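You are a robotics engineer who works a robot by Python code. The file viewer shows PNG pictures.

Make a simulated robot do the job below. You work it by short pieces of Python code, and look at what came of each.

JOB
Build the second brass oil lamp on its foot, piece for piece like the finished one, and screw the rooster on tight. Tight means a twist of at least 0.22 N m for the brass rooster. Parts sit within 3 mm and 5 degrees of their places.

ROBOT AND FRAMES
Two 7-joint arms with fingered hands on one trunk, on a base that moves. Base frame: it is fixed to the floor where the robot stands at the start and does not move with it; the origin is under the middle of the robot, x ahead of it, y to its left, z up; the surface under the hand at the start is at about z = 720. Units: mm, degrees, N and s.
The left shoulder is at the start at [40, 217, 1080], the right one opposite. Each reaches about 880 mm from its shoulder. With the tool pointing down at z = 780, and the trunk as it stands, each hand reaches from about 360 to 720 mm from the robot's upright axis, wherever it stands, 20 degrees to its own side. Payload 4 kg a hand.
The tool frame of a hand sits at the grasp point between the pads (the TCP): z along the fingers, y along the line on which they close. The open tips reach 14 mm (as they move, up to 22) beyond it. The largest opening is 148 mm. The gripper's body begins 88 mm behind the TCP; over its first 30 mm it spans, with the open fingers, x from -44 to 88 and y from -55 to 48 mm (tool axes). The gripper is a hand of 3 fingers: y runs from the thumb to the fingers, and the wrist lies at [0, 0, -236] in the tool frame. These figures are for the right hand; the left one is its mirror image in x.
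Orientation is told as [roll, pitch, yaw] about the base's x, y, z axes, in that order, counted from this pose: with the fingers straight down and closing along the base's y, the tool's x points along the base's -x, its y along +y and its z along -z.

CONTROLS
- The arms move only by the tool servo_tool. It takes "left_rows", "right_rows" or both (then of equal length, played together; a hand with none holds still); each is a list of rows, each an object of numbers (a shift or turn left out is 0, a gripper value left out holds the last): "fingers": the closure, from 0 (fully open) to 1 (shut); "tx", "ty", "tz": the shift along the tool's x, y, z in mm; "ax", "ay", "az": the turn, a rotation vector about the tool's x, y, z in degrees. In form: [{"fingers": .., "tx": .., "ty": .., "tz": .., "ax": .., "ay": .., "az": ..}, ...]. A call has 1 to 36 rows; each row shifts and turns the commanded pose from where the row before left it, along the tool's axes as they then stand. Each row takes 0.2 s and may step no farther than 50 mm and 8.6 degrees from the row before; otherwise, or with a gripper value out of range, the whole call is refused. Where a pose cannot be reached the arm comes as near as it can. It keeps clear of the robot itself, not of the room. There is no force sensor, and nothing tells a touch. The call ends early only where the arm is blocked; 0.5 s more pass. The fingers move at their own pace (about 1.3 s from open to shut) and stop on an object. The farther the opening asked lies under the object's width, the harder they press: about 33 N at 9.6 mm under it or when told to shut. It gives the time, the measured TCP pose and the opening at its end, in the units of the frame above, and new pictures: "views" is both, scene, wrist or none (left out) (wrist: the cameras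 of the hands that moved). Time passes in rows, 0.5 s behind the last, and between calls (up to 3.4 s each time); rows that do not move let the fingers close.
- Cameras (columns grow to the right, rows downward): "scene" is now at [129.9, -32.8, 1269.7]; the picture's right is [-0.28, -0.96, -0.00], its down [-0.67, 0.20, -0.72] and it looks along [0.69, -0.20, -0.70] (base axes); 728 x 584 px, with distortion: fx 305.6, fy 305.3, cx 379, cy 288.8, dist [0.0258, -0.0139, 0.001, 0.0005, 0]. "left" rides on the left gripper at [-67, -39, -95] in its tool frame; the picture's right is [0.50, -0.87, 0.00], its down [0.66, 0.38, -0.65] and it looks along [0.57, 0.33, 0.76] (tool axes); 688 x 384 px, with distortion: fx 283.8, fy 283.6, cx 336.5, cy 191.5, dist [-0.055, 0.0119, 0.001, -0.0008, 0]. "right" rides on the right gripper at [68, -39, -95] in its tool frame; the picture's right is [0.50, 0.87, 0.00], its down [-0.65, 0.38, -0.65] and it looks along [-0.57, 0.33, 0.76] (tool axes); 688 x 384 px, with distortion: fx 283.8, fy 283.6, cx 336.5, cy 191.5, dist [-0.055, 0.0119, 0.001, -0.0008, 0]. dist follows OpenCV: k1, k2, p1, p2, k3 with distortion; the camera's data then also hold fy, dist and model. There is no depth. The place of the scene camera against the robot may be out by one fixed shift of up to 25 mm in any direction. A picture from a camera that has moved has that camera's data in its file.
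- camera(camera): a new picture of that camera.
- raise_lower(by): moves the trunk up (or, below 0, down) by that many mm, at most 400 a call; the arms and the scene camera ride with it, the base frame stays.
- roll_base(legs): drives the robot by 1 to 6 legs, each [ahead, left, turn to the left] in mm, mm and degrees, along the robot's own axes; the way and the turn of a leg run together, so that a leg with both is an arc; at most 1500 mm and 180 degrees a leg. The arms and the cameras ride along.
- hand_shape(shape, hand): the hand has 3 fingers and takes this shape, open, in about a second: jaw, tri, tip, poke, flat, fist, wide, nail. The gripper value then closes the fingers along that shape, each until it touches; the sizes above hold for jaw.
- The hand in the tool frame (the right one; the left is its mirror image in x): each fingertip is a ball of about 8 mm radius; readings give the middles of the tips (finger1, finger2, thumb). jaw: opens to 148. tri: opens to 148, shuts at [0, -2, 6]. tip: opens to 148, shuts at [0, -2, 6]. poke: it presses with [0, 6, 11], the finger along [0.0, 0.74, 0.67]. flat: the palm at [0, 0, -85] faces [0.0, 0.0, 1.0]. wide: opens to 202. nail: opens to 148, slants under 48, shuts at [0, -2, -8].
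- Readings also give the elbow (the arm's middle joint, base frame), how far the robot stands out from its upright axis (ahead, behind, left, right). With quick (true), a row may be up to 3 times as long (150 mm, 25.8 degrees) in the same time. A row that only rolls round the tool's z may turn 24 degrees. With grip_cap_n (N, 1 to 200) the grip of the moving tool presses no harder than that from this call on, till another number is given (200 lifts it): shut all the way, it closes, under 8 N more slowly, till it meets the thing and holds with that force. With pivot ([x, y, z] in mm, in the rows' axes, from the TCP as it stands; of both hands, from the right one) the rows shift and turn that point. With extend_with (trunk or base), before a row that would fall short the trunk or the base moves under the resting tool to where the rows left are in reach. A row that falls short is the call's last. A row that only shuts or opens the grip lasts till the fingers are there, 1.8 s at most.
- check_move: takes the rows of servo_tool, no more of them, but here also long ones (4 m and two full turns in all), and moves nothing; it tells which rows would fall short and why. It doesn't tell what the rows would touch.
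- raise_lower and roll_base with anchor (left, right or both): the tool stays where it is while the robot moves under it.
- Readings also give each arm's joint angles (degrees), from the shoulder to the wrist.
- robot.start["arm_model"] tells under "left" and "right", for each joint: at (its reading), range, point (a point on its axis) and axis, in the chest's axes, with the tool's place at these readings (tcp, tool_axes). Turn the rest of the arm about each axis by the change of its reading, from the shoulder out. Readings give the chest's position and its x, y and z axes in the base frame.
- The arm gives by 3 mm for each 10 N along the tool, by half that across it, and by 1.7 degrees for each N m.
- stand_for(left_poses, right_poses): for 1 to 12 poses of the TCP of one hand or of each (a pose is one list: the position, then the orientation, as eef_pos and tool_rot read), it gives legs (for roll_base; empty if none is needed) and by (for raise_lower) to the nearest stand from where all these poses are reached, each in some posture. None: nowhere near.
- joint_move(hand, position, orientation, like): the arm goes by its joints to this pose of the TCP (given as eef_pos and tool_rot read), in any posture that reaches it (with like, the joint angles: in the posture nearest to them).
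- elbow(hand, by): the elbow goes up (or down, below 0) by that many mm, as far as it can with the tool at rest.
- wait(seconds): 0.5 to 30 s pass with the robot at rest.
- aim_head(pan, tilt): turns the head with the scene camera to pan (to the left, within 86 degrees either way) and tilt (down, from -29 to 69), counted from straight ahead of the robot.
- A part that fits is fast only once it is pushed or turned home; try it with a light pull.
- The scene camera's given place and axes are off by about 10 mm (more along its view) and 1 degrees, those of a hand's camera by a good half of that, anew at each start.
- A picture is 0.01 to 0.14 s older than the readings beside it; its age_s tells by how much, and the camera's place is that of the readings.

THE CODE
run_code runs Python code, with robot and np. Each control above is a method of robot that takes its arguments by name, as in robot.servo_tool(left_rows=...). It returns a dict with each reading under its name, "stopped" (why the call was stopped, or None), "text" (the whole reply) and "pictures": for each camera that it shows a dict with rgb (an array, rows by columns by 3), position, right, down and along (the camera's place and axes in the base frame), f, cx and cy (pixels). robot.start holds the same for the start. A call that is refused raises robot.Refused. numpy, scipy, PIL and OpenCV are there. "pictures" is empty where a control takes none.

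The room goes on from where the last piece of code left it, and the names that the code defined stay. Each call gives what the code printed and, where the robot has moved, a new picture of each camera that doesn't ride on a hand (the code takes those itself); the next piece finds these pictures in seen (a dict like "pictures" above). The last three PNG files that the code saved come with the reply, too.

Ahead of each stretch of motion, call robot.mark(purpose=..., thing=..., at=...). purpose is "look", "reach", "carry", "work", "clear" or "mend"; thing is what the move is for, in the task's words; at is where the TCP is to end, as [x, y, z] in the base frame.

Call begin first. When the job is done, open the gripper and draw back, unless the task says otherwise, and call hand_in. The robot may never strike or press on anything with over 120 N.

Request:
begin()

```text
The code runs in /workdir/runs/start0.
time: 0.0
left_eef_pos: [313.5, -4.6, 1056.6]
left_tool_rot: [0.0, 0.1, 0.1]
left_opening: 147.8
left_shape: jaw
left_fingertips: [[-70.8, 41.6, 5.5], [70.4, 40.4, 6.2], [0.4, -82.3, 6.1]]
left_joint angles: [115.7, 12.5, -75.8, 114.0, -99.2, 119.0, -23.7]
left_elbow: [364.4, 266.4, 1245.0]
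right_eef_pos: [341.2, -297.0, 985.1]
right_tool_rot: [0.1, 0.1, -0.1]
right_opening: 147.9
right_shape: jaw
right_fingertips: [[70.9, 40.8, 6.0], [-71.1, 41.4, 6.1], [-0.1, -82.1, 5.5]]
right_joint angles: [97.5, 63.1, -68.0, 129.3, -123.1, 141.1, 105.8]
right_elbow: [229.2, -529.2, 1116.7]
trunk travel left (down, up): [-250.0, 256.0]
robot x, y, heading: [-0.0, -3.7, -0.1]
stands out: [442.0, 276.0, 332.0, 602.0]
chest position: [3.3, -1.5, 1083.2]
chest axes: [[1.0, 0.0, -0.0028], [0.0, 1.0, 0.001], [0.0028, -0.001, 1.0]]
head pan, tilt: [-16.5, 44.0]
at 0 s; pictures: scene
```

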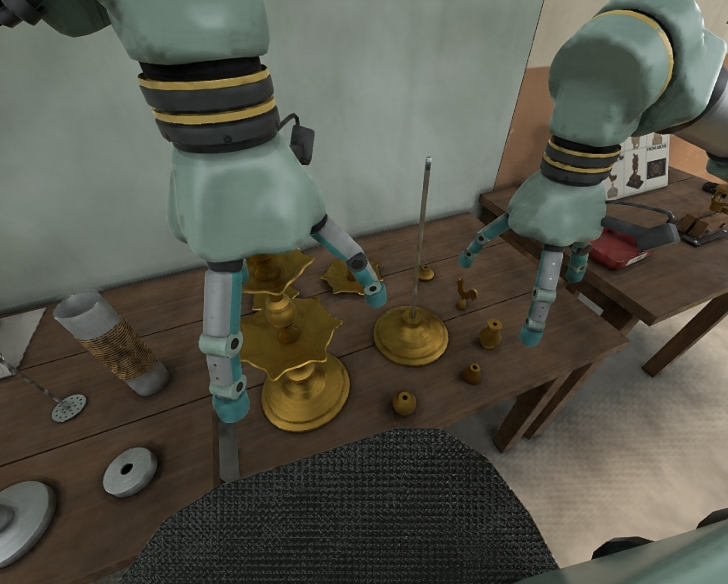

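```python
from PIL import Image
import cv2, json
print(robot.start.keys())
print(robot.start['arm_model'])
P={}
for c in ['scene','left','right']:
    r=robot.camera(camera=c)
    p=r['pictures'][c]; P[c]=p
    print(c,{k:v for k,v in p.items() if k!='rgb'})
    im=Image.fromarray(p['rgb']); im=im.resize((im.width*2,im.height*2),Image.LANCZOS); im.save(f'{c}0.png')
```

```text
dict_keys(['stopped', 'text', 'time', 'left_eef_pos', 'left_tool_rot', 'left_opening', 'left_shape', 'left_fingertips', 'left_joint angles', 'left_elbow', 'right_eef_pos', 'right_tool_rot', 'right_opening', 'right_shape', 'right_fingertips', 'right_joint angles', 'right_elbow', 'trunk travel left (down, up)', 'robot x, y, heading', 'stands out', 'chest position', 'chest axes', 'head pan, tilt', 'pictures', 'arm_model'])
{'left': {'at': [115.72, 12.51, -75.75, 113.98, -99.23, 119.0, -23.72], 'range': [[-66.0, 170.0], [-23.0, 147.0], [-147.0, 147.0], [2.0, 144.0], [-164.0, 164.0], [-164.0, 164.0], [-172.0, 172.0]], 'point': [[37.0, 147.5, -2.4], [37.0, 217.6, -2.4], [133.2, 241.4, 44.2], [360.3, 268.4, 162.5], [360.3, 178.2, 188.2], [306.9, -1.7, 209.7], [307.1, -1.8, 154.7]], 'axis': [[0.0, -1.0, 0.001], [-0.4364, 0.0009, 0.8997], [-0.8784, -0.217, -0.4259], [0.471, -0.2411, -0.8486], [0.2826, 0.9525, -0.1138], [0.7902, 0.3507, 0.5026], [-0.0038, 0.0015, 1.0]], 'slides': [False, False, False, False, False, False, False], 'tcp': [307.8, -2.1, -26.0], 'tool_axes': [[-1.0, -0.002, -0.0038], [-0.002, 1.0, -0.0015], [0.0038, -0.0015, -1.0]]}, 'right': {'at': [97.53, 63.07, -67.99, 129.25, -123.13, 141.11, 105.81], 'range': [[-66.0, 170.0], [-23.0, 147.0], [-147.0, 147.0], [2.0, 144.0], [-164.0, 164.0], [-164.0, 164.0], [-172.0, 172.0]], 'point': [[37.0, -145.3, -2.1], [37.0, -215.5, -2.0], [86.2, -313.2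, 4.7], [224.0, -528.5, 34.9], [276.8, -462.1, 75.2], [335.7, -294.1, 138.3], [335.9, -294.2, 83.3]], 'axis': [[0.0, -1.0, 0.001], [0.1337, -0.001, -0.991], [0.4488, -0.8915, 0.0614], [-0.4551, -0.1689, 0.8743], [0.3115, 0.8896, 0.334], [-0.2337, 0.8326, -0.5021], [0.0046, -0.0011, -1.0]], 'slides': [False, False, False, False, False, False, False], 'tcp': [336.7, -294.4, -97.4], 'tool_axes': [[-1.0, -0.0001, -0.0046], [-0.0001, 1.0, -0.0011], [0.0046, -0.0011, -1.0]]}}
scene {'position': array([ 129.9,  -32.8, 1269.7]), 'right': array([-2.840e-01, -9.588e-01, -2.000e-04]), 'down': array([-0.6678,  0.1979, -0.7175]), 'along': array([ 0.688 , -0.2037, -0.6965]), 'f': 305.6, 'cx': 379.0, 'cy': 288.8, 'fy': 305.3, 'dist': array([ 0.0258, -0.0139,  0.001 ,  0.0005,  0.    ]), 'model': 'radial', 'age_s': 0.121}
left {'position': array([ 381.4,  -42.5, 1151.9]), 'right': array([-4.999e-01, -8.661e-01, -3.000e-04]), 'down': array([-0.6539,  0.3771,  0.6558]), 'along': array([-0.5678,  0.328 , -0.755 ]), 'f': 283.8, 'cx': 336.5, 'cy': 191.5, 'fy': 283.6, 'dist': array([-0.055 ,  0.0119,  0.001 , -0.0008,  0.    ]), 'model': 'radial', 'age_s': 0.129}
right {'position': array([ 275.2, -334.8, 1080.5]), 'right': array([-0.5013,  0.8653,  0.002 ]), 'down': array([0.6551, 0.378 , 0.6542]), 'along': array([ 0.5654,  0.3292, -0.7563]), 'f': 283.8, 'cx': 336.5, 'cy': 191.5, 'fy': 283.6, 'dist': array([-0.055 ,  0.0119,  0.001 , -0.0008,  0.    ]), 'model': 'radial', 'age_s': 0.118}
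at 0 s; pictures: scene0.png, left0.png, right0.png
```

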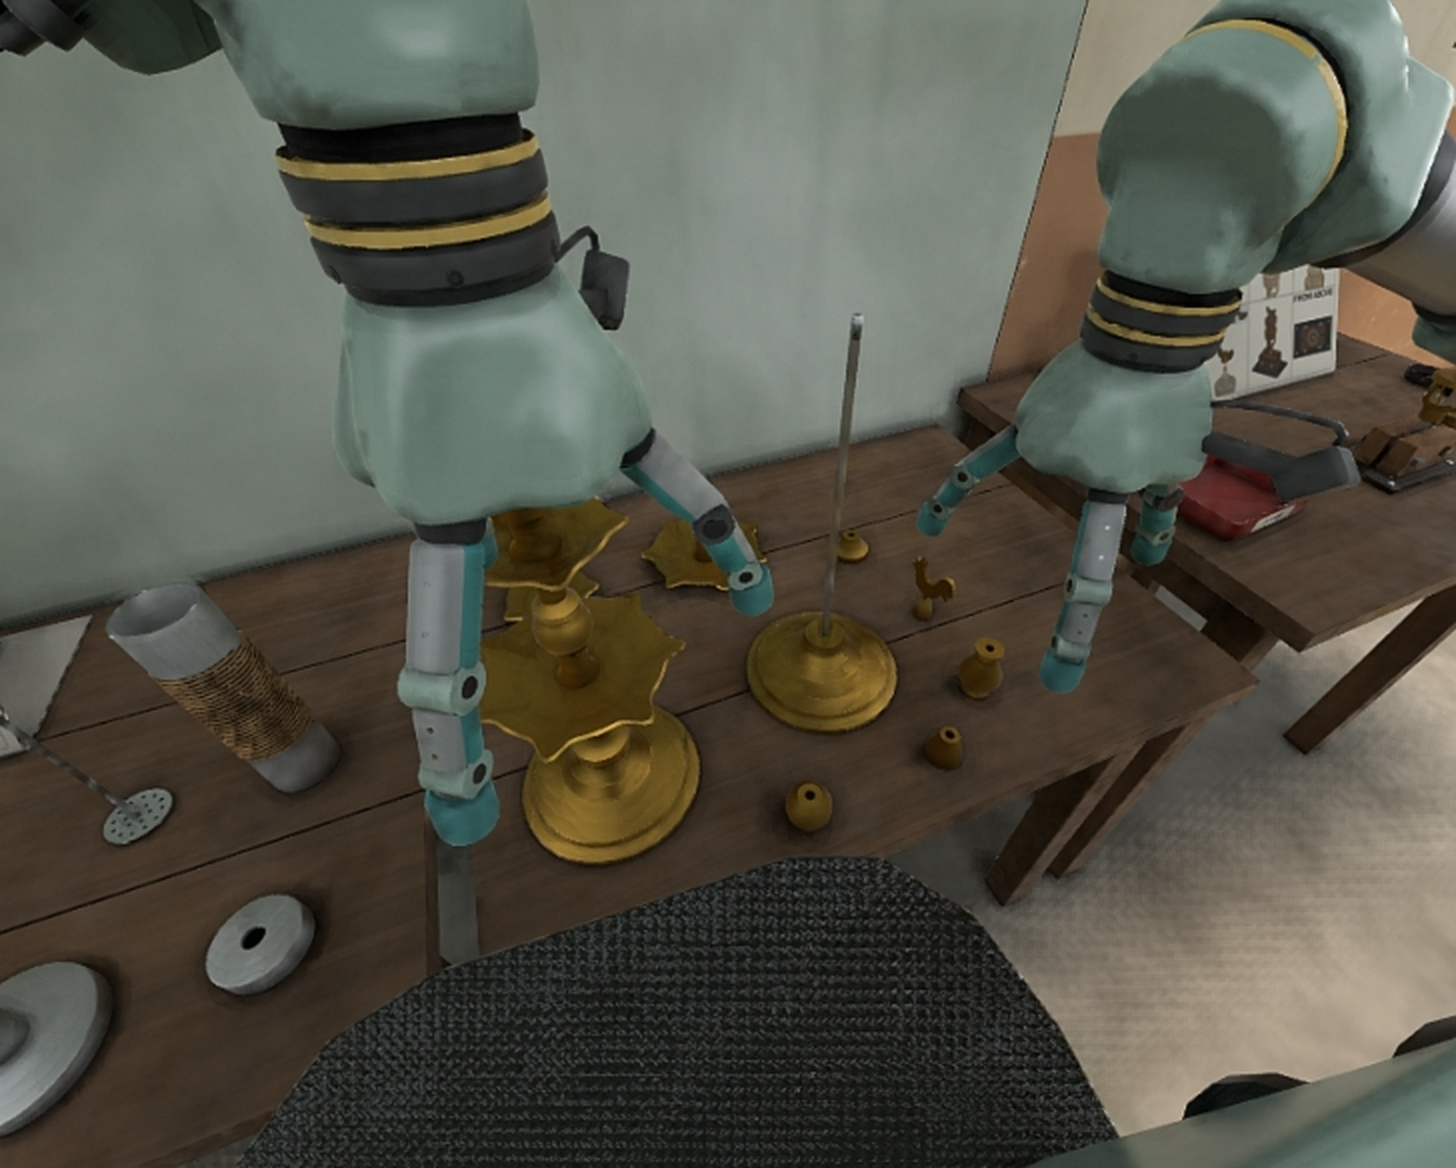

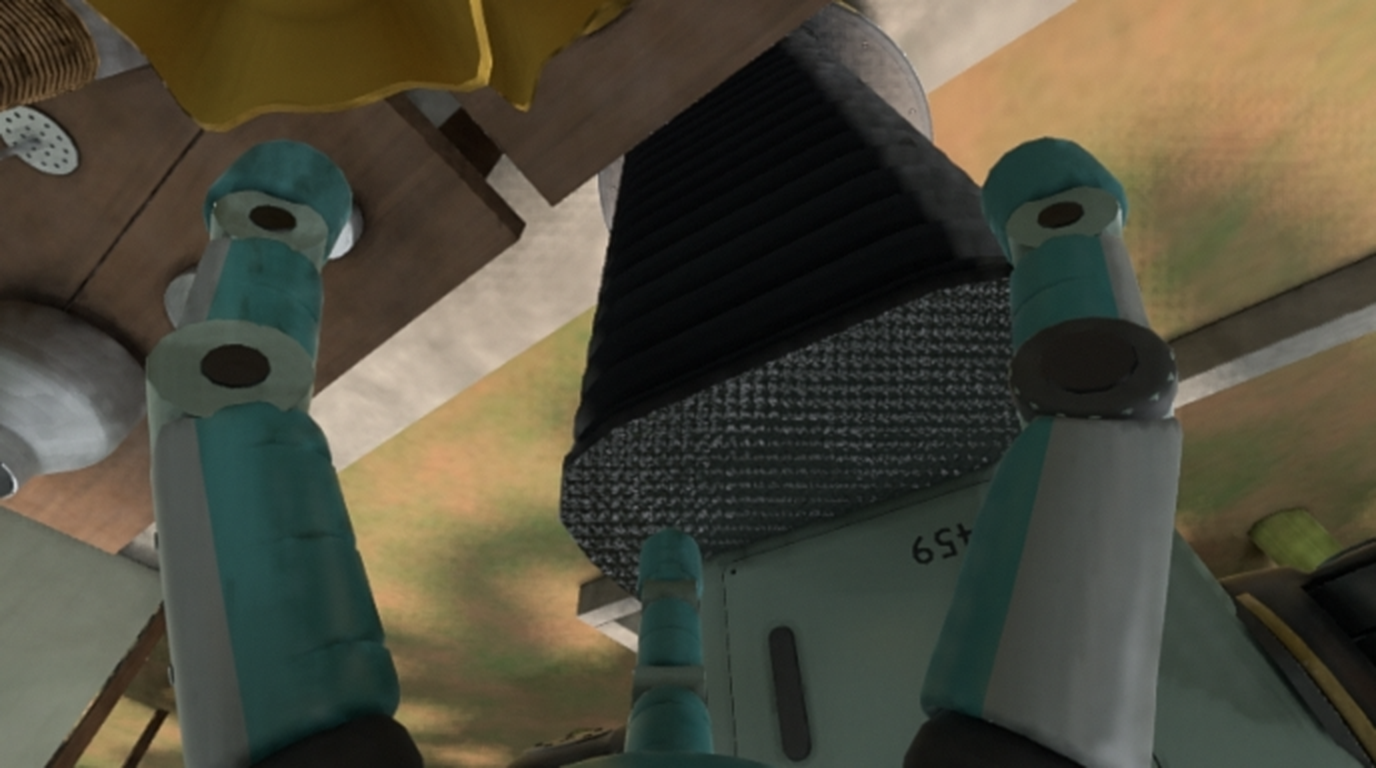

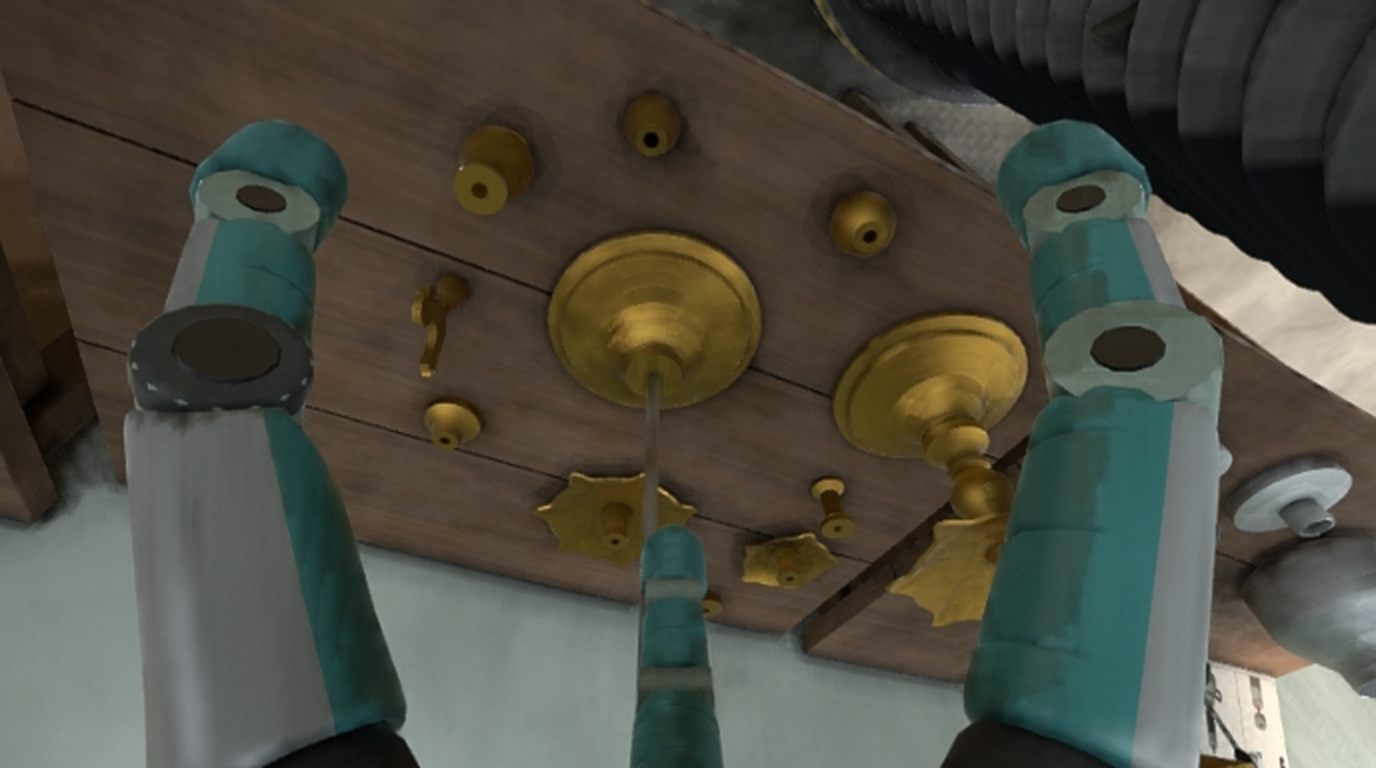

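```python
from scipy.spatial.transform import Rotation as Rot
def ray(p,u,v):
    K=np.array([[p['f'],0,p['cx']],[0,p.get('fy',p['f']),p['cy']],[0,0,1]])
    n=cv2.undistortPointsIter(np.array([[[u,v]]],float),K,np.array(p['dist'],float),None,None,(3,100,1e-10))[0,0]
    d=n[0]*np.array(p['right'])+n[1]*np.array(p['down'])+np.array(p['along'])
    return np.array(p['position'],float), d/np.linalg.norm(d)
def onz(p,u,v,z):
    o,d=ray(p,u,v); return o+d*(z-o[2])/d[2]
def proj(p,X):
    X=np.atleast_2d(np.array(X,float))-np.array(p['position'])
    x=X@np.array(p['right']);y=X@np.array(p['down']);z=X@np.array(p['along'])
    x=x/z;y=y/z;k1,k2,p1,p2,k3=p['dist'];r2=x*x+y*y
    f=1+k1*r2+k2*r2**2+k3*r2**3
    xd=x*f+2*p1*x*y+p2*(r2+2*x*x);yd=y*f+p1*(r2+2*y*y)+2*p2*x*y
    return np.stack([p['f']*xd+p['cx'],p.get('fy',p['f'])*yd+p['cy']],1)
def tri(obs):
    A=np.zeros((3,3));b=np.zeros(3);R=[]
    for p,u,v in obs:
        o,d=ray(p,u,v);M=np.eye(3)-np.outer(d,d);A+=M;b+=M@o;R.append((o,M))
    X=np.linalg.solve(A,b)
    return X,[float(np.linalg.norm(M@(X-o))) for o,M in R]
from PIL import ImageDraw
def crop(p,box,s,name,grid=None,gain=1.0,pts=None):
    rgb=p['rgb'] if isinstance(p,dict) else p
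    if gain!=1.0: rgb=np.clip(255*(rgb/255.)**(1/gain),0,255).astype(np.uint8)
    im=Image.fromarray(rgb).crop(box); im=im.resize((int(im.width*s),int(im.height*s)),Image.BICUBIC)
    d=ImageDraw.Draw(im)
    if grid:
        for x in range((box[0]//grid+1)*grid,box[2],grid):
            X=(x+.5-box[0])*s; d.line([(X,0),(X,10)],fill=(255,255,255)); d.text((X+2,10),str(x),fill=(255,255,255))
            for y in range((box[1]//grid+1)*grid,box[3],grid):
                Y=(y+.5-box[1])*s; d.ellipse([X-1,Y-1,X+1,Y+1],fill=(0,255,255))
        for y in range((box[1]//grid+1)*grid,box[3],grid):
            Y=(y+.5-box[1])*s; d.line([(0,Y),(10,Y)],fill=(255,255,255)); d.text((12,Y-4),str(y),fill=(255,255,255))
    if pts is not None:
        for x,y in pts:
            X=(x+.5-box[0])*s;Y=(y+.5-box[1])*s; d.ellipse([X-1.2,Y-1.2,X+1.2,Y+1.2],fill=(255,0,0))
    if name: im.save(name)
    return im
crop(P['scene'],(230,230,520,440),5,'a.png',20,1.4)
crop(P['right'],(190,30,530,330),4,'b.png',20,1.4)
crop(P['scene'],(590,120,728,280),6,'c.png',None,1.2)
S=P['scene'];Rr=P['right']
for n,a,b in [('ball',(405,397),(434.5,117.5)),('cone',(474.5,367),(325,69.5)),('vase',(495,324),(239.5,95)),('disc',(425.5,268),(222,220)),('rodbase',(412.5,317),(327,188))]:
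    print(n,tri([(S,*a),(Rr,*b)]))
```

```text
ball (array([ 354.87031079, -149.03741729,  759.80838977]), [4.688486986931056, 4.688486986930842])
cone (array([ 372.07556271, -293.66904133,  762.8513724 ]), [5.10062025669685, 5.100620256696947])
vase (array([ 430.48534481, -363.19710687,  795.09348739]), [5.685079962562395, 5.685079962562387])
disc (array([ 689.62777736, -327.54671903,  741.09253333]), [2.5556305381667195, 2.555630538166696])
rodbase (array([ 505.49311181, -217.91388149,  781.24052515]), [4.4398181034309, 4.439818103431267])
at 0 s; pictures: a.png, b.png, c.png
```

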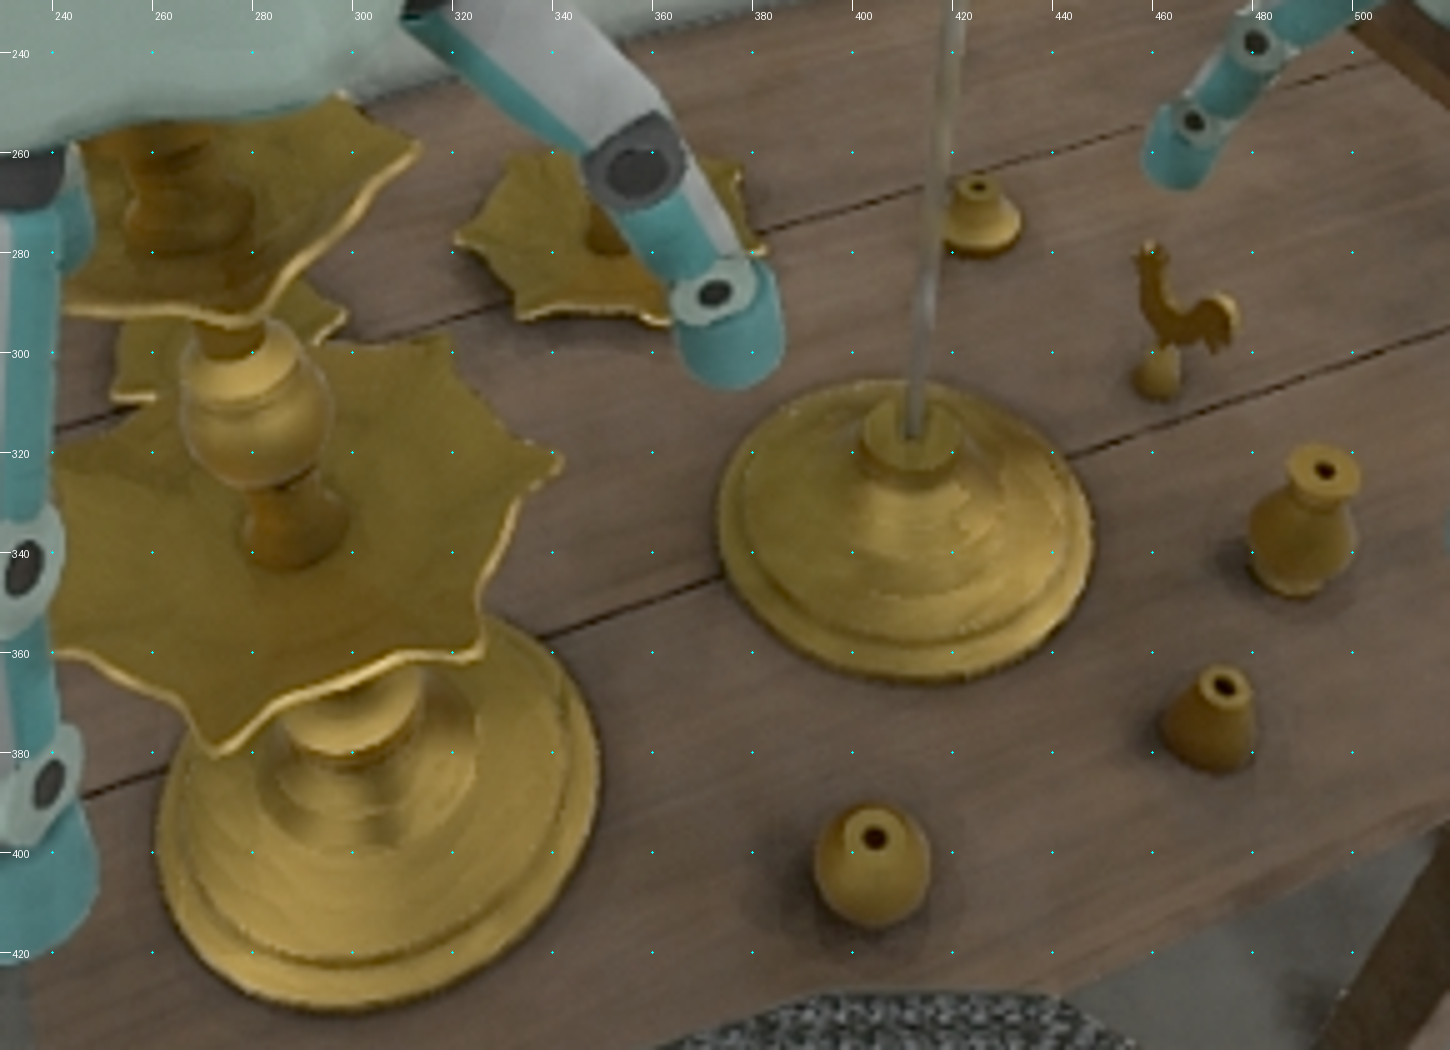

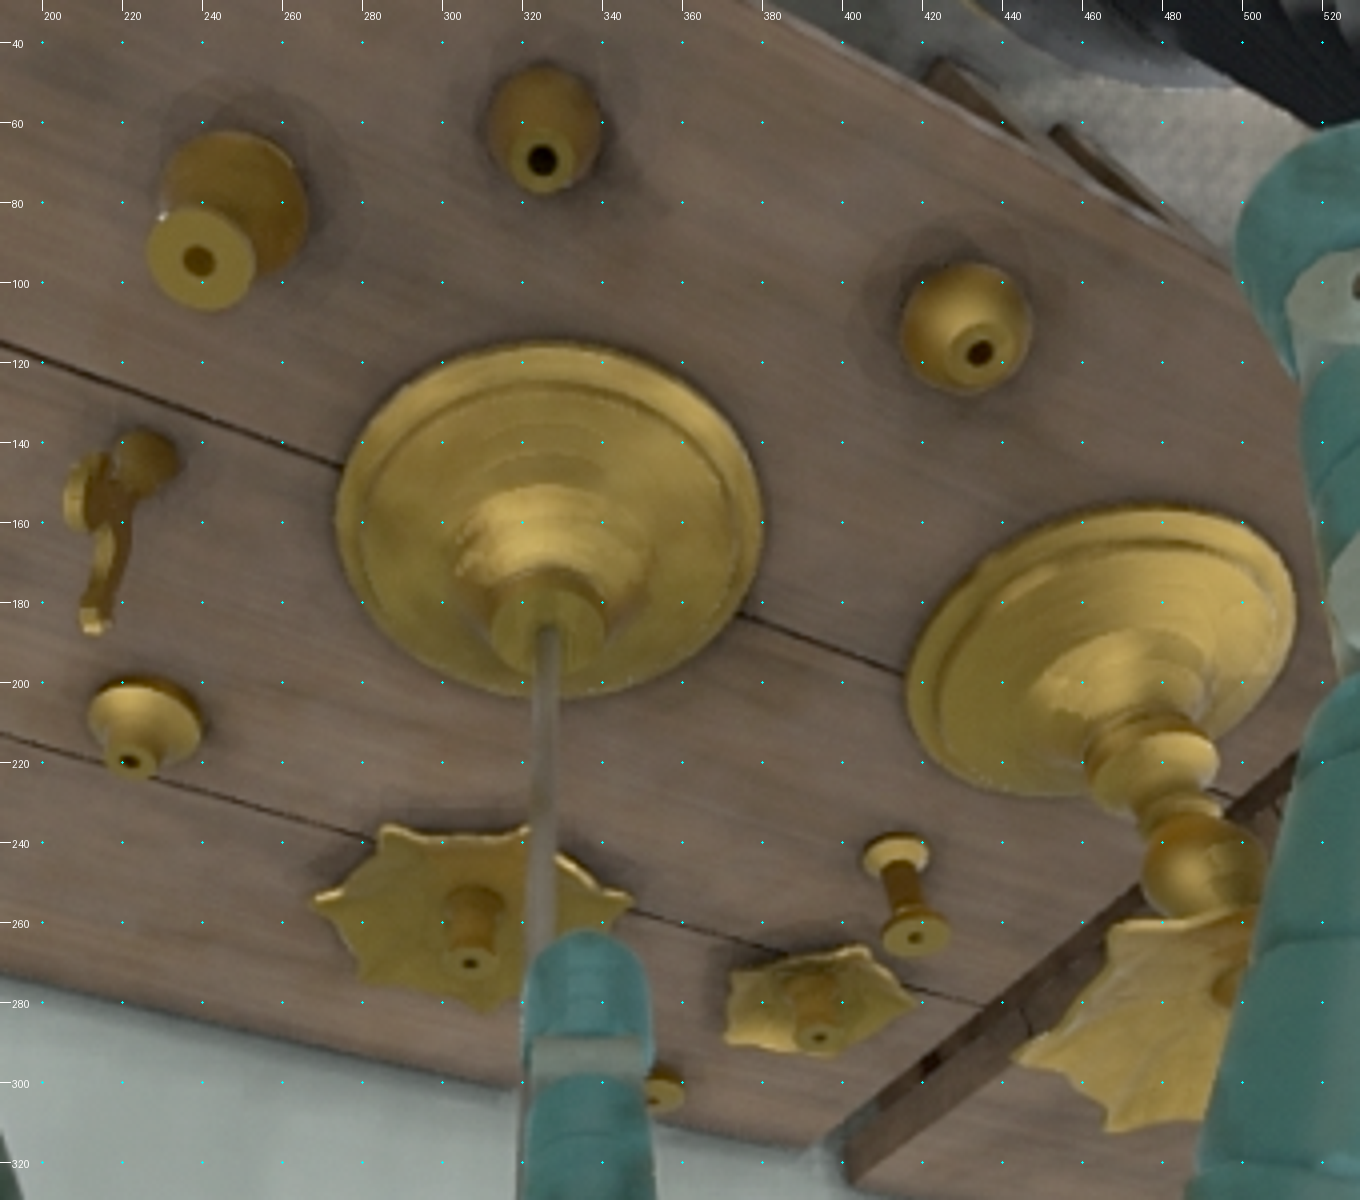

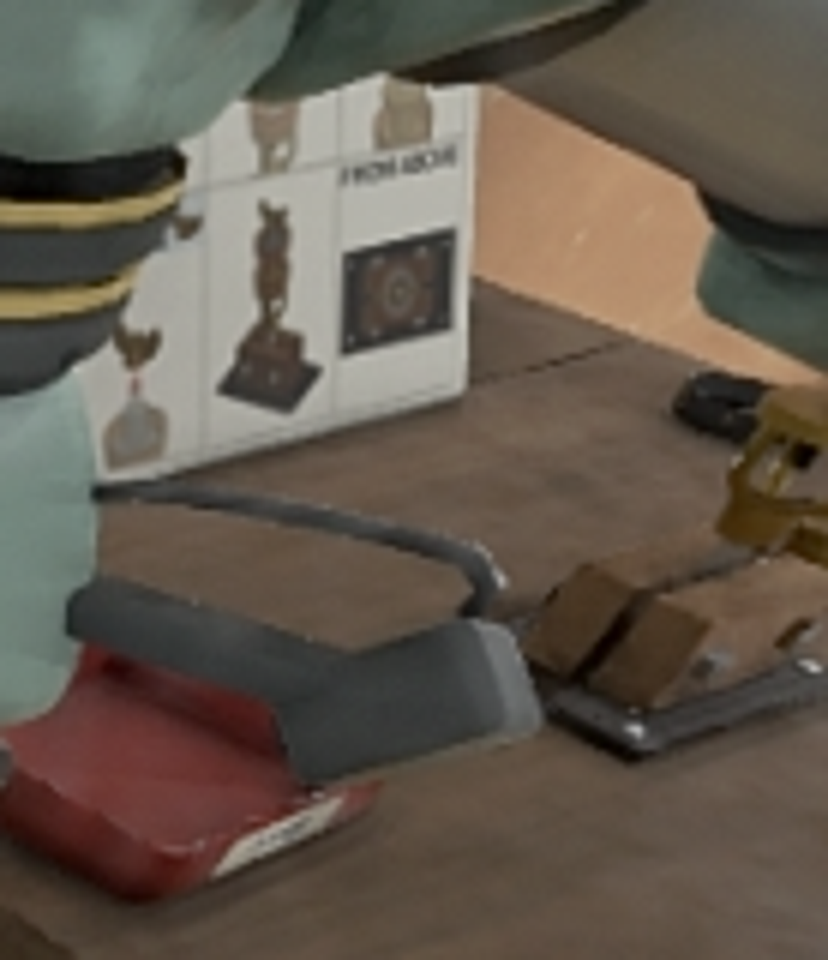

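```python
print('fin foot',onz(S,305,394,725), onz(Rr,465,194,725))
print('new foot',onz(S,410.5,337,725), onz(Rr,326.5,160,725))
for z in [1000,1040,1060,1080,1100]: print(z,onz(S,428.5,158,z))
for n,uv in [('spool',(413.5,242)),('bigdish',(307,258)),('small',(393,280)),('hidden',(352,290)),('rooster',(226,145)),('disc',(226,207))]:
    print(n,onz(Rr,*uv,725))
R0=np.array([[-1,0,0],[0,1,0],[0,0,-1.]])
def Rtool(rpy): return Rot.from_euler('xyz',rpy,degrees=True).as_matrix()@R0
def rpy_of(R): return Rot.from_matrix(R@R0.T).as_euler('xyz',degrees=True)
st=robot.start
pts=[]
for h in ['left','right']:
    for t in st[h+'_fingertips']:
        X=np.array(st[h+'_eef_pos'])+Rtool(st[h+'_tool_rot'])@np.array(t); pts.append(proj(S,X)[0]); print(h,X,pts[-1])
crop(S,(150,120,640,450),3,'a.png',20,1.3,pts)
print(st['text'])
```

```text
fin foot [434.79565906  22.31004347 725.        ] [437.06276334  10.93297226 725.        ]
new foot [ 502.28571277 -215.24935406  725.        ] [ 493.97566628 -224.7496372   725.        ]
1000 [ 770.78032773 -338.80064415 1000.        ]
1040 [ 675.72948194 -293.41678888 1040.        ]
1060 [ 628.20405904 -270.72486125 1060.        ]
1080 [ 580.67863615 -248.03293361 1080.        ]
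1100 [ 533.15321326 -225.34100598 1100.        ]
spool [579.02265286  17.59738344 725.        ]
bigdish [ 730.36063336 -141.38450498  725.        ]
small [708.37137967  66.66731585 725.        ]
hidden [791.70432038   8.04280577 725.        ]
rooster [ 543.75357976 -364.94143794  725.        ]
disc [ 668.57465341 -329.58640666  725.        ]
left [ 384.21757938   37.12348895 1050.97643913] [242.56630133 289.77959479]
left [ 243.01888217   35.67704865 1050.52288056] [239.95043638 424.38672155]
left [ 313.23299526  -86.90059136 1050.50070742] [378.84169834 314.2389205 ]
right [ 270.36109588 -256.06589068  979.29497135] [534.79669102 351.74425626]
right [ 412.36153812 -255.71355392  978.94818222] [471.54266401 272.1307556 ]
right [ 341.14687584 -379.09030796  979.45655098] [579.77867218 287.93308984]
time: 0.0
left_eef_pos: [313.5, -4.6, 1056.6]
left_tool_rot: [0.0, 0.1, 0.1]
left_opening: 147.8
left_shape: jaw
left_fingertips: [[-70.8, 41.6, 5.5], [70.4, 40.4, 6.2], [0.4, -82.3, 6.1]]
left_joint angles: [115.7, 12.5, -75.8, 114.0, -99.2, 119.0, -23.7]
left_elbow: [364.4, 266.4, 1245.0]
right_eef_pos: [341.2, -297.0, 985.1]
right_tool_rot: [0.1, 0.1, -0.1]
right_opening: 147.9
right_shape: jaw
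right_fingertips: [[70.9, 40.8, 6.0], [-71.1, 41.4, 6.1], [-0.1, -82.1, 5.5]]
right_joint angles: [97.5, 63.1, -68.0, 129.3, -123.1, 141.1, 105.8]
right_elbow: [229.2, -529.2, 1116.7]
trunk travel left (down, up): [-250.0, 256.0]
robot x, y, heading: [-0.0, -3.7, -0.1]
stands out: [442.0, 276.0, 332.0, 602.0]
chest position: [3.3, -1.5, 1083.2]
chest axes: [[1.0, 0.0, -0.0028], [0.0, 1.0, 0.001], [0.0028, -0.001, 1.0]]
head pan, tilt: [-16.5, 44.0]
at 0 s; pictures: a.png
```

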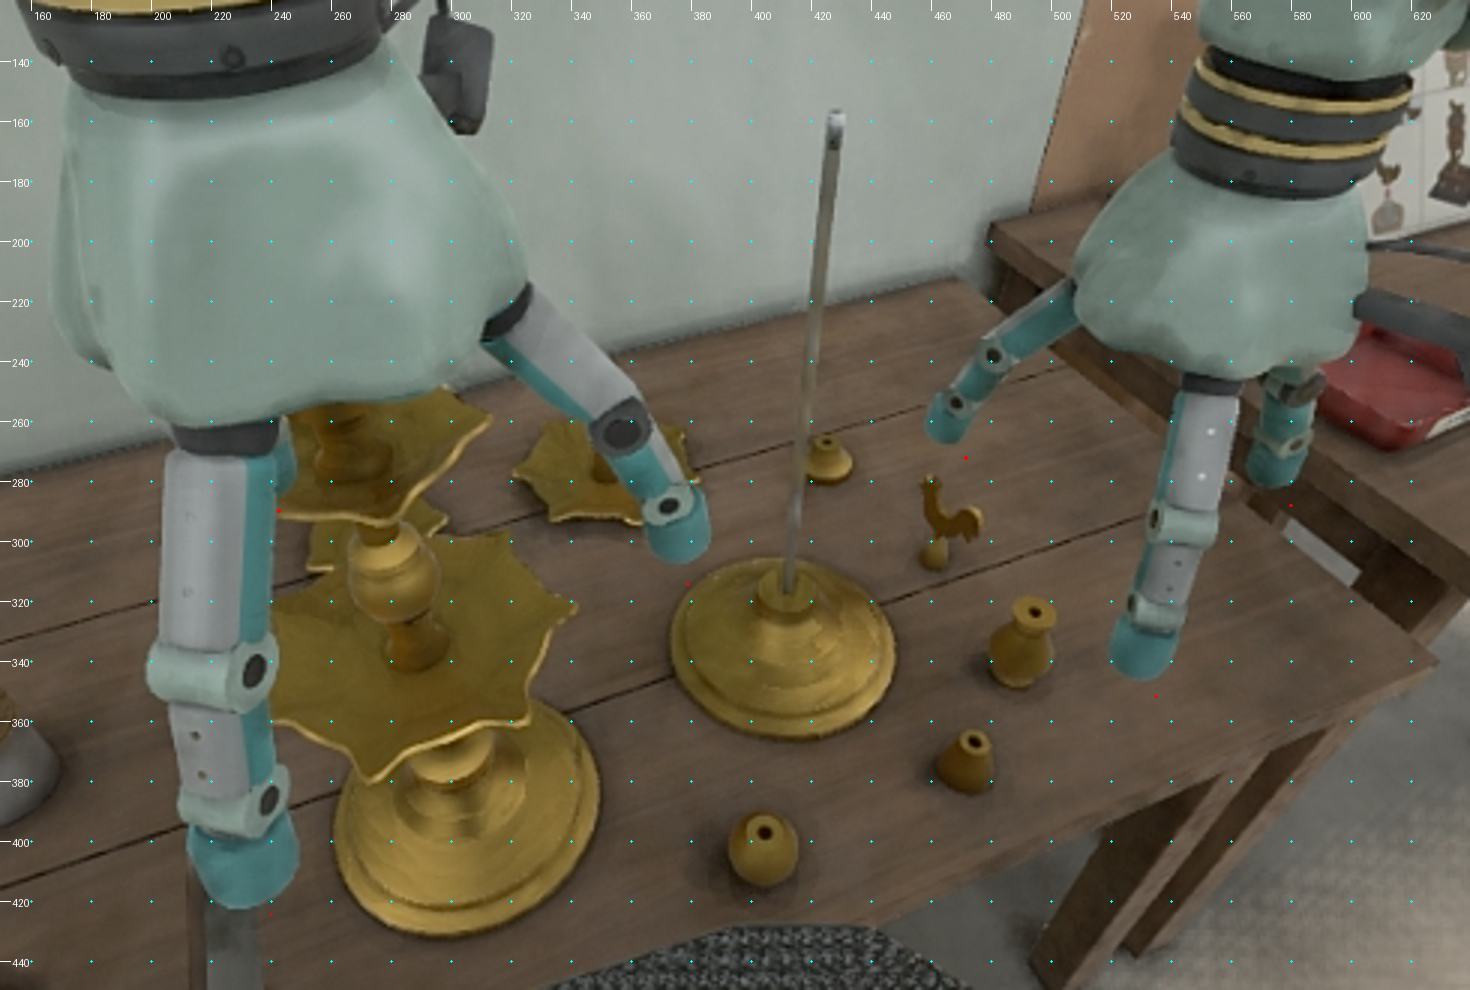

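```python
L=P['left']
print('tube base',onz(S,148,380,725))
for z in [850,875,900,925,950]: print(z,onz(S,80,307,z))
print('ring',onz(S,130,470,740),'lid',onz(S,10,520,740), onz(Rr,645,247,730))
print('table corner',onz(S,627,340,720),onz(S,470,213,720),onz(Rr,330,0,720),onz(Rr,400,320,720),onz(Rr,178,272,720),onz(L,277,102,720),onz(L,400,10,720))
print('pot',onz(L,20,190,780),onz(Rr,660,300,780))
print('fin dish tips', [onz(L,*uv,z).round() for uv in [(105,65),(243,42)] for z in (960,1000,1040)])
AM=robot.start['arm_model']
def fk(h,q,chest=None,full=False):
    m=AM[h]; T=np.eye(4); pts=[]
    for i in range(7):
        a=np.array(m['axis'][i]);a=a/np.linalg.norm(a);p=np.array(m['point'][i])
        pts.append(T[:3,:3]@p+T[:3,3])
        R=Rot.from_rotvec(a*np.radians(q[i]-m['at'][i])).as_matrix()
        Ti=np.eye(4);Ti[:3,:3]=R;Ti[:3,3]=p-R@p;T=T@Ti
    pos=T[:3,:3]@np.array(m['tcp'])+T[:3,3]; R=T[:3,:3]@np.array(m['tool_axes']).T
    if chest is None: chest=(np.array(st['chest position']),np.array(st['chest axes']).T)
    c,A=chest
    if full: return c+A@pos,A@R,[c+A@x for x in pts]
    return c+A@pos,A@R
for h in ['left','right']:
    p_,R_,pts=fk(h,st[h+'_joint angles'],full=True); print(p_,rpy_of(R_),np.round(pts))
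import inspect
print([m for m in dir(robot) if not m.startswith('_')])
```

```text
tube base [551.97036158 310.37622411 725.        ]
850 [655.5292723  385.80035621 850.        ]
875 [624.21945146 360.86585799 875.        ]
900 [592.90963061 335.93135976 900.        ]
925 [561.59980977 310.99686154 925.        ]
950 [530.28998893 286.06236331 950.        ]
ring [379.41752201 291.92893288 740.        ] lid [354.41200842 441.58474596 740.        ] [344.89163381 458.66578838 730.        ]
table corner [ 366.07713271 -666.38722087  720.        ] [ 944.62515302 -601.86342649  720.        ] [ 311.83427846 -320.72675158  720.        ] [870.29663086 218.1817937  720.        ] [ 934.69132605 -368.97885101  720.        ] [267.53442766 132.70491704 720.        ] [289.27515223 -85.85778388 720.        ]
pot [393.10515319 615.09763789 780.        ] [411.97907987 606.67928901 780.        ]
fin dish tips [array([411., 118., 960.]), array([ 405.,   85., 1000.]), array([ 398.,   51., 1040.]), array([373.,  30., 960.]), array([ 375.,   15., 1000.]), array([ 3.77e+02, -1.00e+00,  1.04e+03])]
[ 310.87858733   -3.41421259 1055.95654562] [ 0.0377163  -0.00285803  0.12634251] [[  40.  146. 1081.]
 [  40.  216. 1081.]
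 [ 137.  240. 1127.]
 [ 364.  267. 1245.]
 [ 364.  176. 1270.]
 [ 311.   -4. 1292.]
 [ 311.   -4. 1237.]]
[ 339.38521954 -295.88021972  984.28436796] [-0.01717798 -0.05434091  0.04416867] [[  40. -147. 1081.]
 [  40. -217. 1081.]
 [  89. -315. 1087.]
 [ 227. -530. 1117.]
 [ 280. -464. 1157.]
 [ 339. -296. 1220.]
 [ 339. -296. 1165.]]
['Refused', 'start']
at 0 s; pictures: none, as the robot has not moved
```

```python
from scipy.spatial.transform import Slerp, RotationSpline
from scipy.interpolate import CubicSpline, PchipInterpolator
last=dict(robot.start)
def upd(r):
    for k,v in r.items():
        if k not in('pictures',): last[k]=v
    return r
def pose(h): return np.array(last[h+'_eef_pos'],float),Rtool(last[h+'_tool_rot'])
def rows_from(p0,R0_,poses,fing=None):
    rows=[];p,R=np.array(p0,float),R0_
    for i,(q,Q) in enumerate(poses):
        t=R.T@(np.array(q)-p);a=Rot.from_matrix(R.T@Q).as_rotvec(degrees=True)
        r=dict(tx=float(t[0]),ty=float(t[1]),tz=float(t[2]),ax=float(a[0]),ay=float(a[1]),az=float(a[2]))
        if fing is not None and fing[i] is not None: r['fingers']=float(fing[i])
        rows.append(r);p,R=np.array(q,float),Q
    return rows
def path(wps,v=40,w=7.5,n=None,ease=True):
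    # smooth path through waypoints [(p,R)], first is the start
    ps=np.array([x[0] for x in wps],float);Rs=Rot.from_matrix([x[1] for x in wps])
    d=[max(np.linalg.norm(ps[i+1]-ps[i])/v,np.degrees((Rs[i].inv()*Rs[i+1]).magnitude())/w,1e-3) for i in range(len(ps)-1)]
    t=np.r_[0,np.cumsum(d)]
    fp=PchipInterpolator(t,ps) if len(ps)>2 else (lambda s:ps[0]+np.outer(s/t[-1],ps[1]-ps[0]))
    fr=Slerp(t,Rs)
    tt=np.linspace(0,t[-1],400);pp=fp(tt);rr=fr(tt)
    ds=np.maximum(np.linalg.norm(np.diff(pp,axis=0),axis=1)/v,np.degrees((rr[:-1].inv()*rr[1:]).magnitude())/w)+1e-9
    s=np.r_[0,np.cumsum(ds)]
    N=n or int(np.ceil(s[-1]+(1.2 if ease else 0)))
    N=max(N,1)
    wt=np.ones(N)
    if ease and N>=3: wt[0]=0.5;wt[-1]=0.35
    u=np.cumsum(wt)/wt.sum()*s[-1]
    ts=np.clip(np.interp(u,s,tt),0,t[-1]);ts[-1]=t[-1]
    return list(zip(fp(ts),fr(ts).as_matrix()))
def Rz(a): return Rot.from_euler('z',a,degrees=True).as_matrix()
def Rax(ax,a): ax=np.array(ax,float);return Rot.from_rotvec(ax/np.linalg.norm(ax)*np.radians(a)).as_matrix()
CAMT={'left':dict(p=np.array([-67,-39,-95.]),r=np.array([.5,-.866,0]),d=np.array([.656,.379,-.653]),a=np.array([.566,.327,.757])),
      'right':dict(p=np.array([68,-39,-95.]),r=np.array([.5,.866,0]),d=np.array([-.656,.379,-.653]),a=np.array([-.566,.327,.757]))}
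def tilt(R,heading,th):
    # tip the tool's z from straight down toward the heading by th degrees
    hd=np.radians(heading); return Rax([np.sin(hd),-np.cos(hd),0],th)@R
p0,Ra=pose('left')
RL=tilt(Rtool([0,0,150]),-60,49)
camL=np.array([330,330,980.]);pL=camL-RL@CAMT['left']['p']
print(pL,RL@CAMT['left']['a'],RL@CAMT['left']['d'])
wps=[(p0,Ra),([290,45,1062],Rtool([0,0,0])),([300,150,1055],tilt(Rtool([0,0,30]),-60,5)),([345,225,1020],tilt(Rtool([0,0,90]),-60,25)),(pL,RL)]
ps=path(wps,v=35,w=8.0);rowsL=rows_from(p0,Ra,ps);print(len(rowsL))
for q,Q in ps:
    c=q+Q@CAMT['left']['p'];f=[q+Q@np.array(t) for t in st['left_fingertips']]
    print(q.round(),round(np.hypot(*(c[:2]-[436,12]))),[round(np.hypot(*(x[:2]-[436,12]))) for x in f],round(min(x[2] for x in f)))
r=robot.check_move(left_rows=rowsL);print(r['text'])
```

```text
[391.04061843 223.72456605 976.18227288] [ 0.49991594 -0.86626043 -0.00330539] [ 0.00191297 -0.00376062  1.00018408]
23
[ 304.   10. 1059.] 76 [72, 206, 157] 1053
[ 290.   40. 1062.] 79 [102, 227, 156] 1056
[ 291.   71. 1061.] 81 [135, 238, 138] 1054
[ 293.  102. 1060.] 101 [170, 247, 123] 1052
[ 296.  129. 1058.] 130 [203, 254, 116] 1048
[ 300.  149. 1055.] 157 [229, 257, 116] 1045
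[ 304.  164. 1052.] 183 [248, 255, 119] 1039
[ 308.  178. 1049.] 208 [265, 251, 128] 1032
[ 314.  190. 1045.] 233 [279, 246, 140] 1023
[ 320.  202. 1040.] 256 [291, 239, 154] 1015
[ 326.  211. 1035.] 277 [300, 230, 170] 1006
[ 332.  218. 1030.] 294 [305, 220, 186] 998
[ 339.  223. 1025.] 309 [306, 209, 200] 989
[ 344.  225. 1021.] 319 [304, 197, 213] 981
[ 350.  225. 1016.] 326 [298, 185, 222] 973
[ 356.  225. 1011.] 332 [292, 176, 231] 967
[ 361.  225. 1006.] 337 [284, 167, 239] 960
[ 367.  225. 1000.] 340 [275, 161, 246] 955
[372. 225. 995.] 341 [266, 157, 253] 951
[378. 225. 990.] 341 [255, 156, 258] 947
[383. 224. 984.] 340 [244, 157, 263] 944
[389. 224. 978.] 337 [233, 161, 266] 943
[391. 224. 976.] 335 [228, 162, 267] 941
every row is in reach
left fingertips at the last pose, as now bent (base frame): [[318.0, 209.0, 941.0], [419.0, 175.0, 1034.0], [441.0, 280.0, 941.0]]
at 0 s; pictures: scene
```

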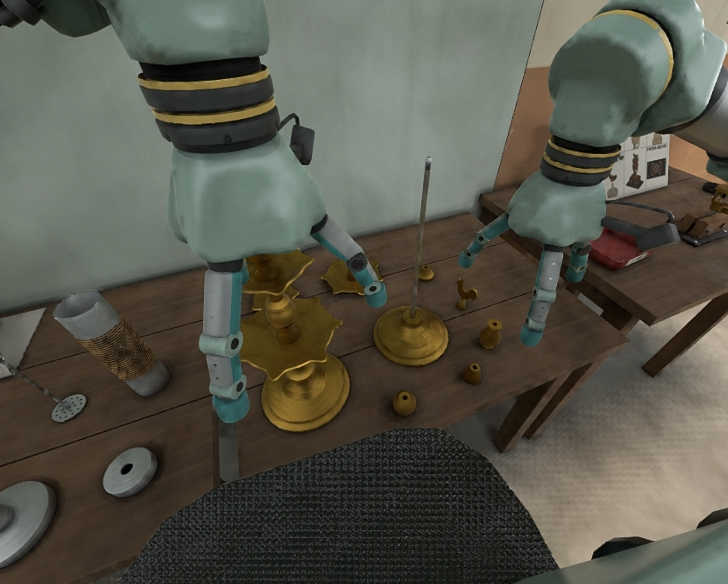

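```python
robot.mark(purpose='look',thing='the finished brass oil lamp',at=[float(x) for x in pL])
r=upd(robot.servo_tool(left_rows=rowsL,views='both'));print(r['text'])
S1=r['pictures']['scene'];L1=r['pictures']['left']
im=crop(L1,(0,0,688,384),2,None,None,1.2).rotate(180);im.save('a.png')
crop(S1,(180,90,520,440),4,'b.png',20,1.3)
```

```text
time: 5.8
left_eef_pos: [390.5, 224.1, 974.5]
left_tool_rot: [29.9, 41.0, 161.4]
left_opening: 147.8
left_shape: jaw
left_fingertips: [[-70.8, 41.6, 5.5], [70.4, 40.4, 6.2], [0.4, -82.3, 6.1]]
left_joint angles: [72.1, 83.4, -59.4, 135.9, -91.5, 60.3, 94.6]
left_elbow: [109.4, 578.3, 1073.9]
right_eef_pos: [341.2, -295.0, 985.1]
right_tool_rot: [0.0, 0.1, -0.1]
right_opening: 147.9
right_shape: jaw
right_fingertips: [[70.9, 40.8, 6.0], [-71.1, 41.4, 6.1], [-0.1, -82.1, 5.5]]
right_joint angles: [97.4, 63.0, -68.0, 129.2, -123.1, 141.0, 105.8]
right_elbow: [228.8, -528.2, 1117.4]
left joints allow a turn about the tool's z of: [260.0, -70.0]
trunk travel left (down, up): [-250.0, 256.0]
robot x, y, heading: [-0.0, -3.7, -0.1]
stands out: [454.0, 276.0, 647.0, 600.0]
chest position: [2.5, -0.1, 1083.2]
chest axes: [[1.0, 0.0, -0.0024], [0.0, 1.0, 0.0], [0.0024, 0.0, 1.0]]
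head pan, tilt: [-16.5, 44.0]
at 6 s; pictures: scene, a.png, b.png
```

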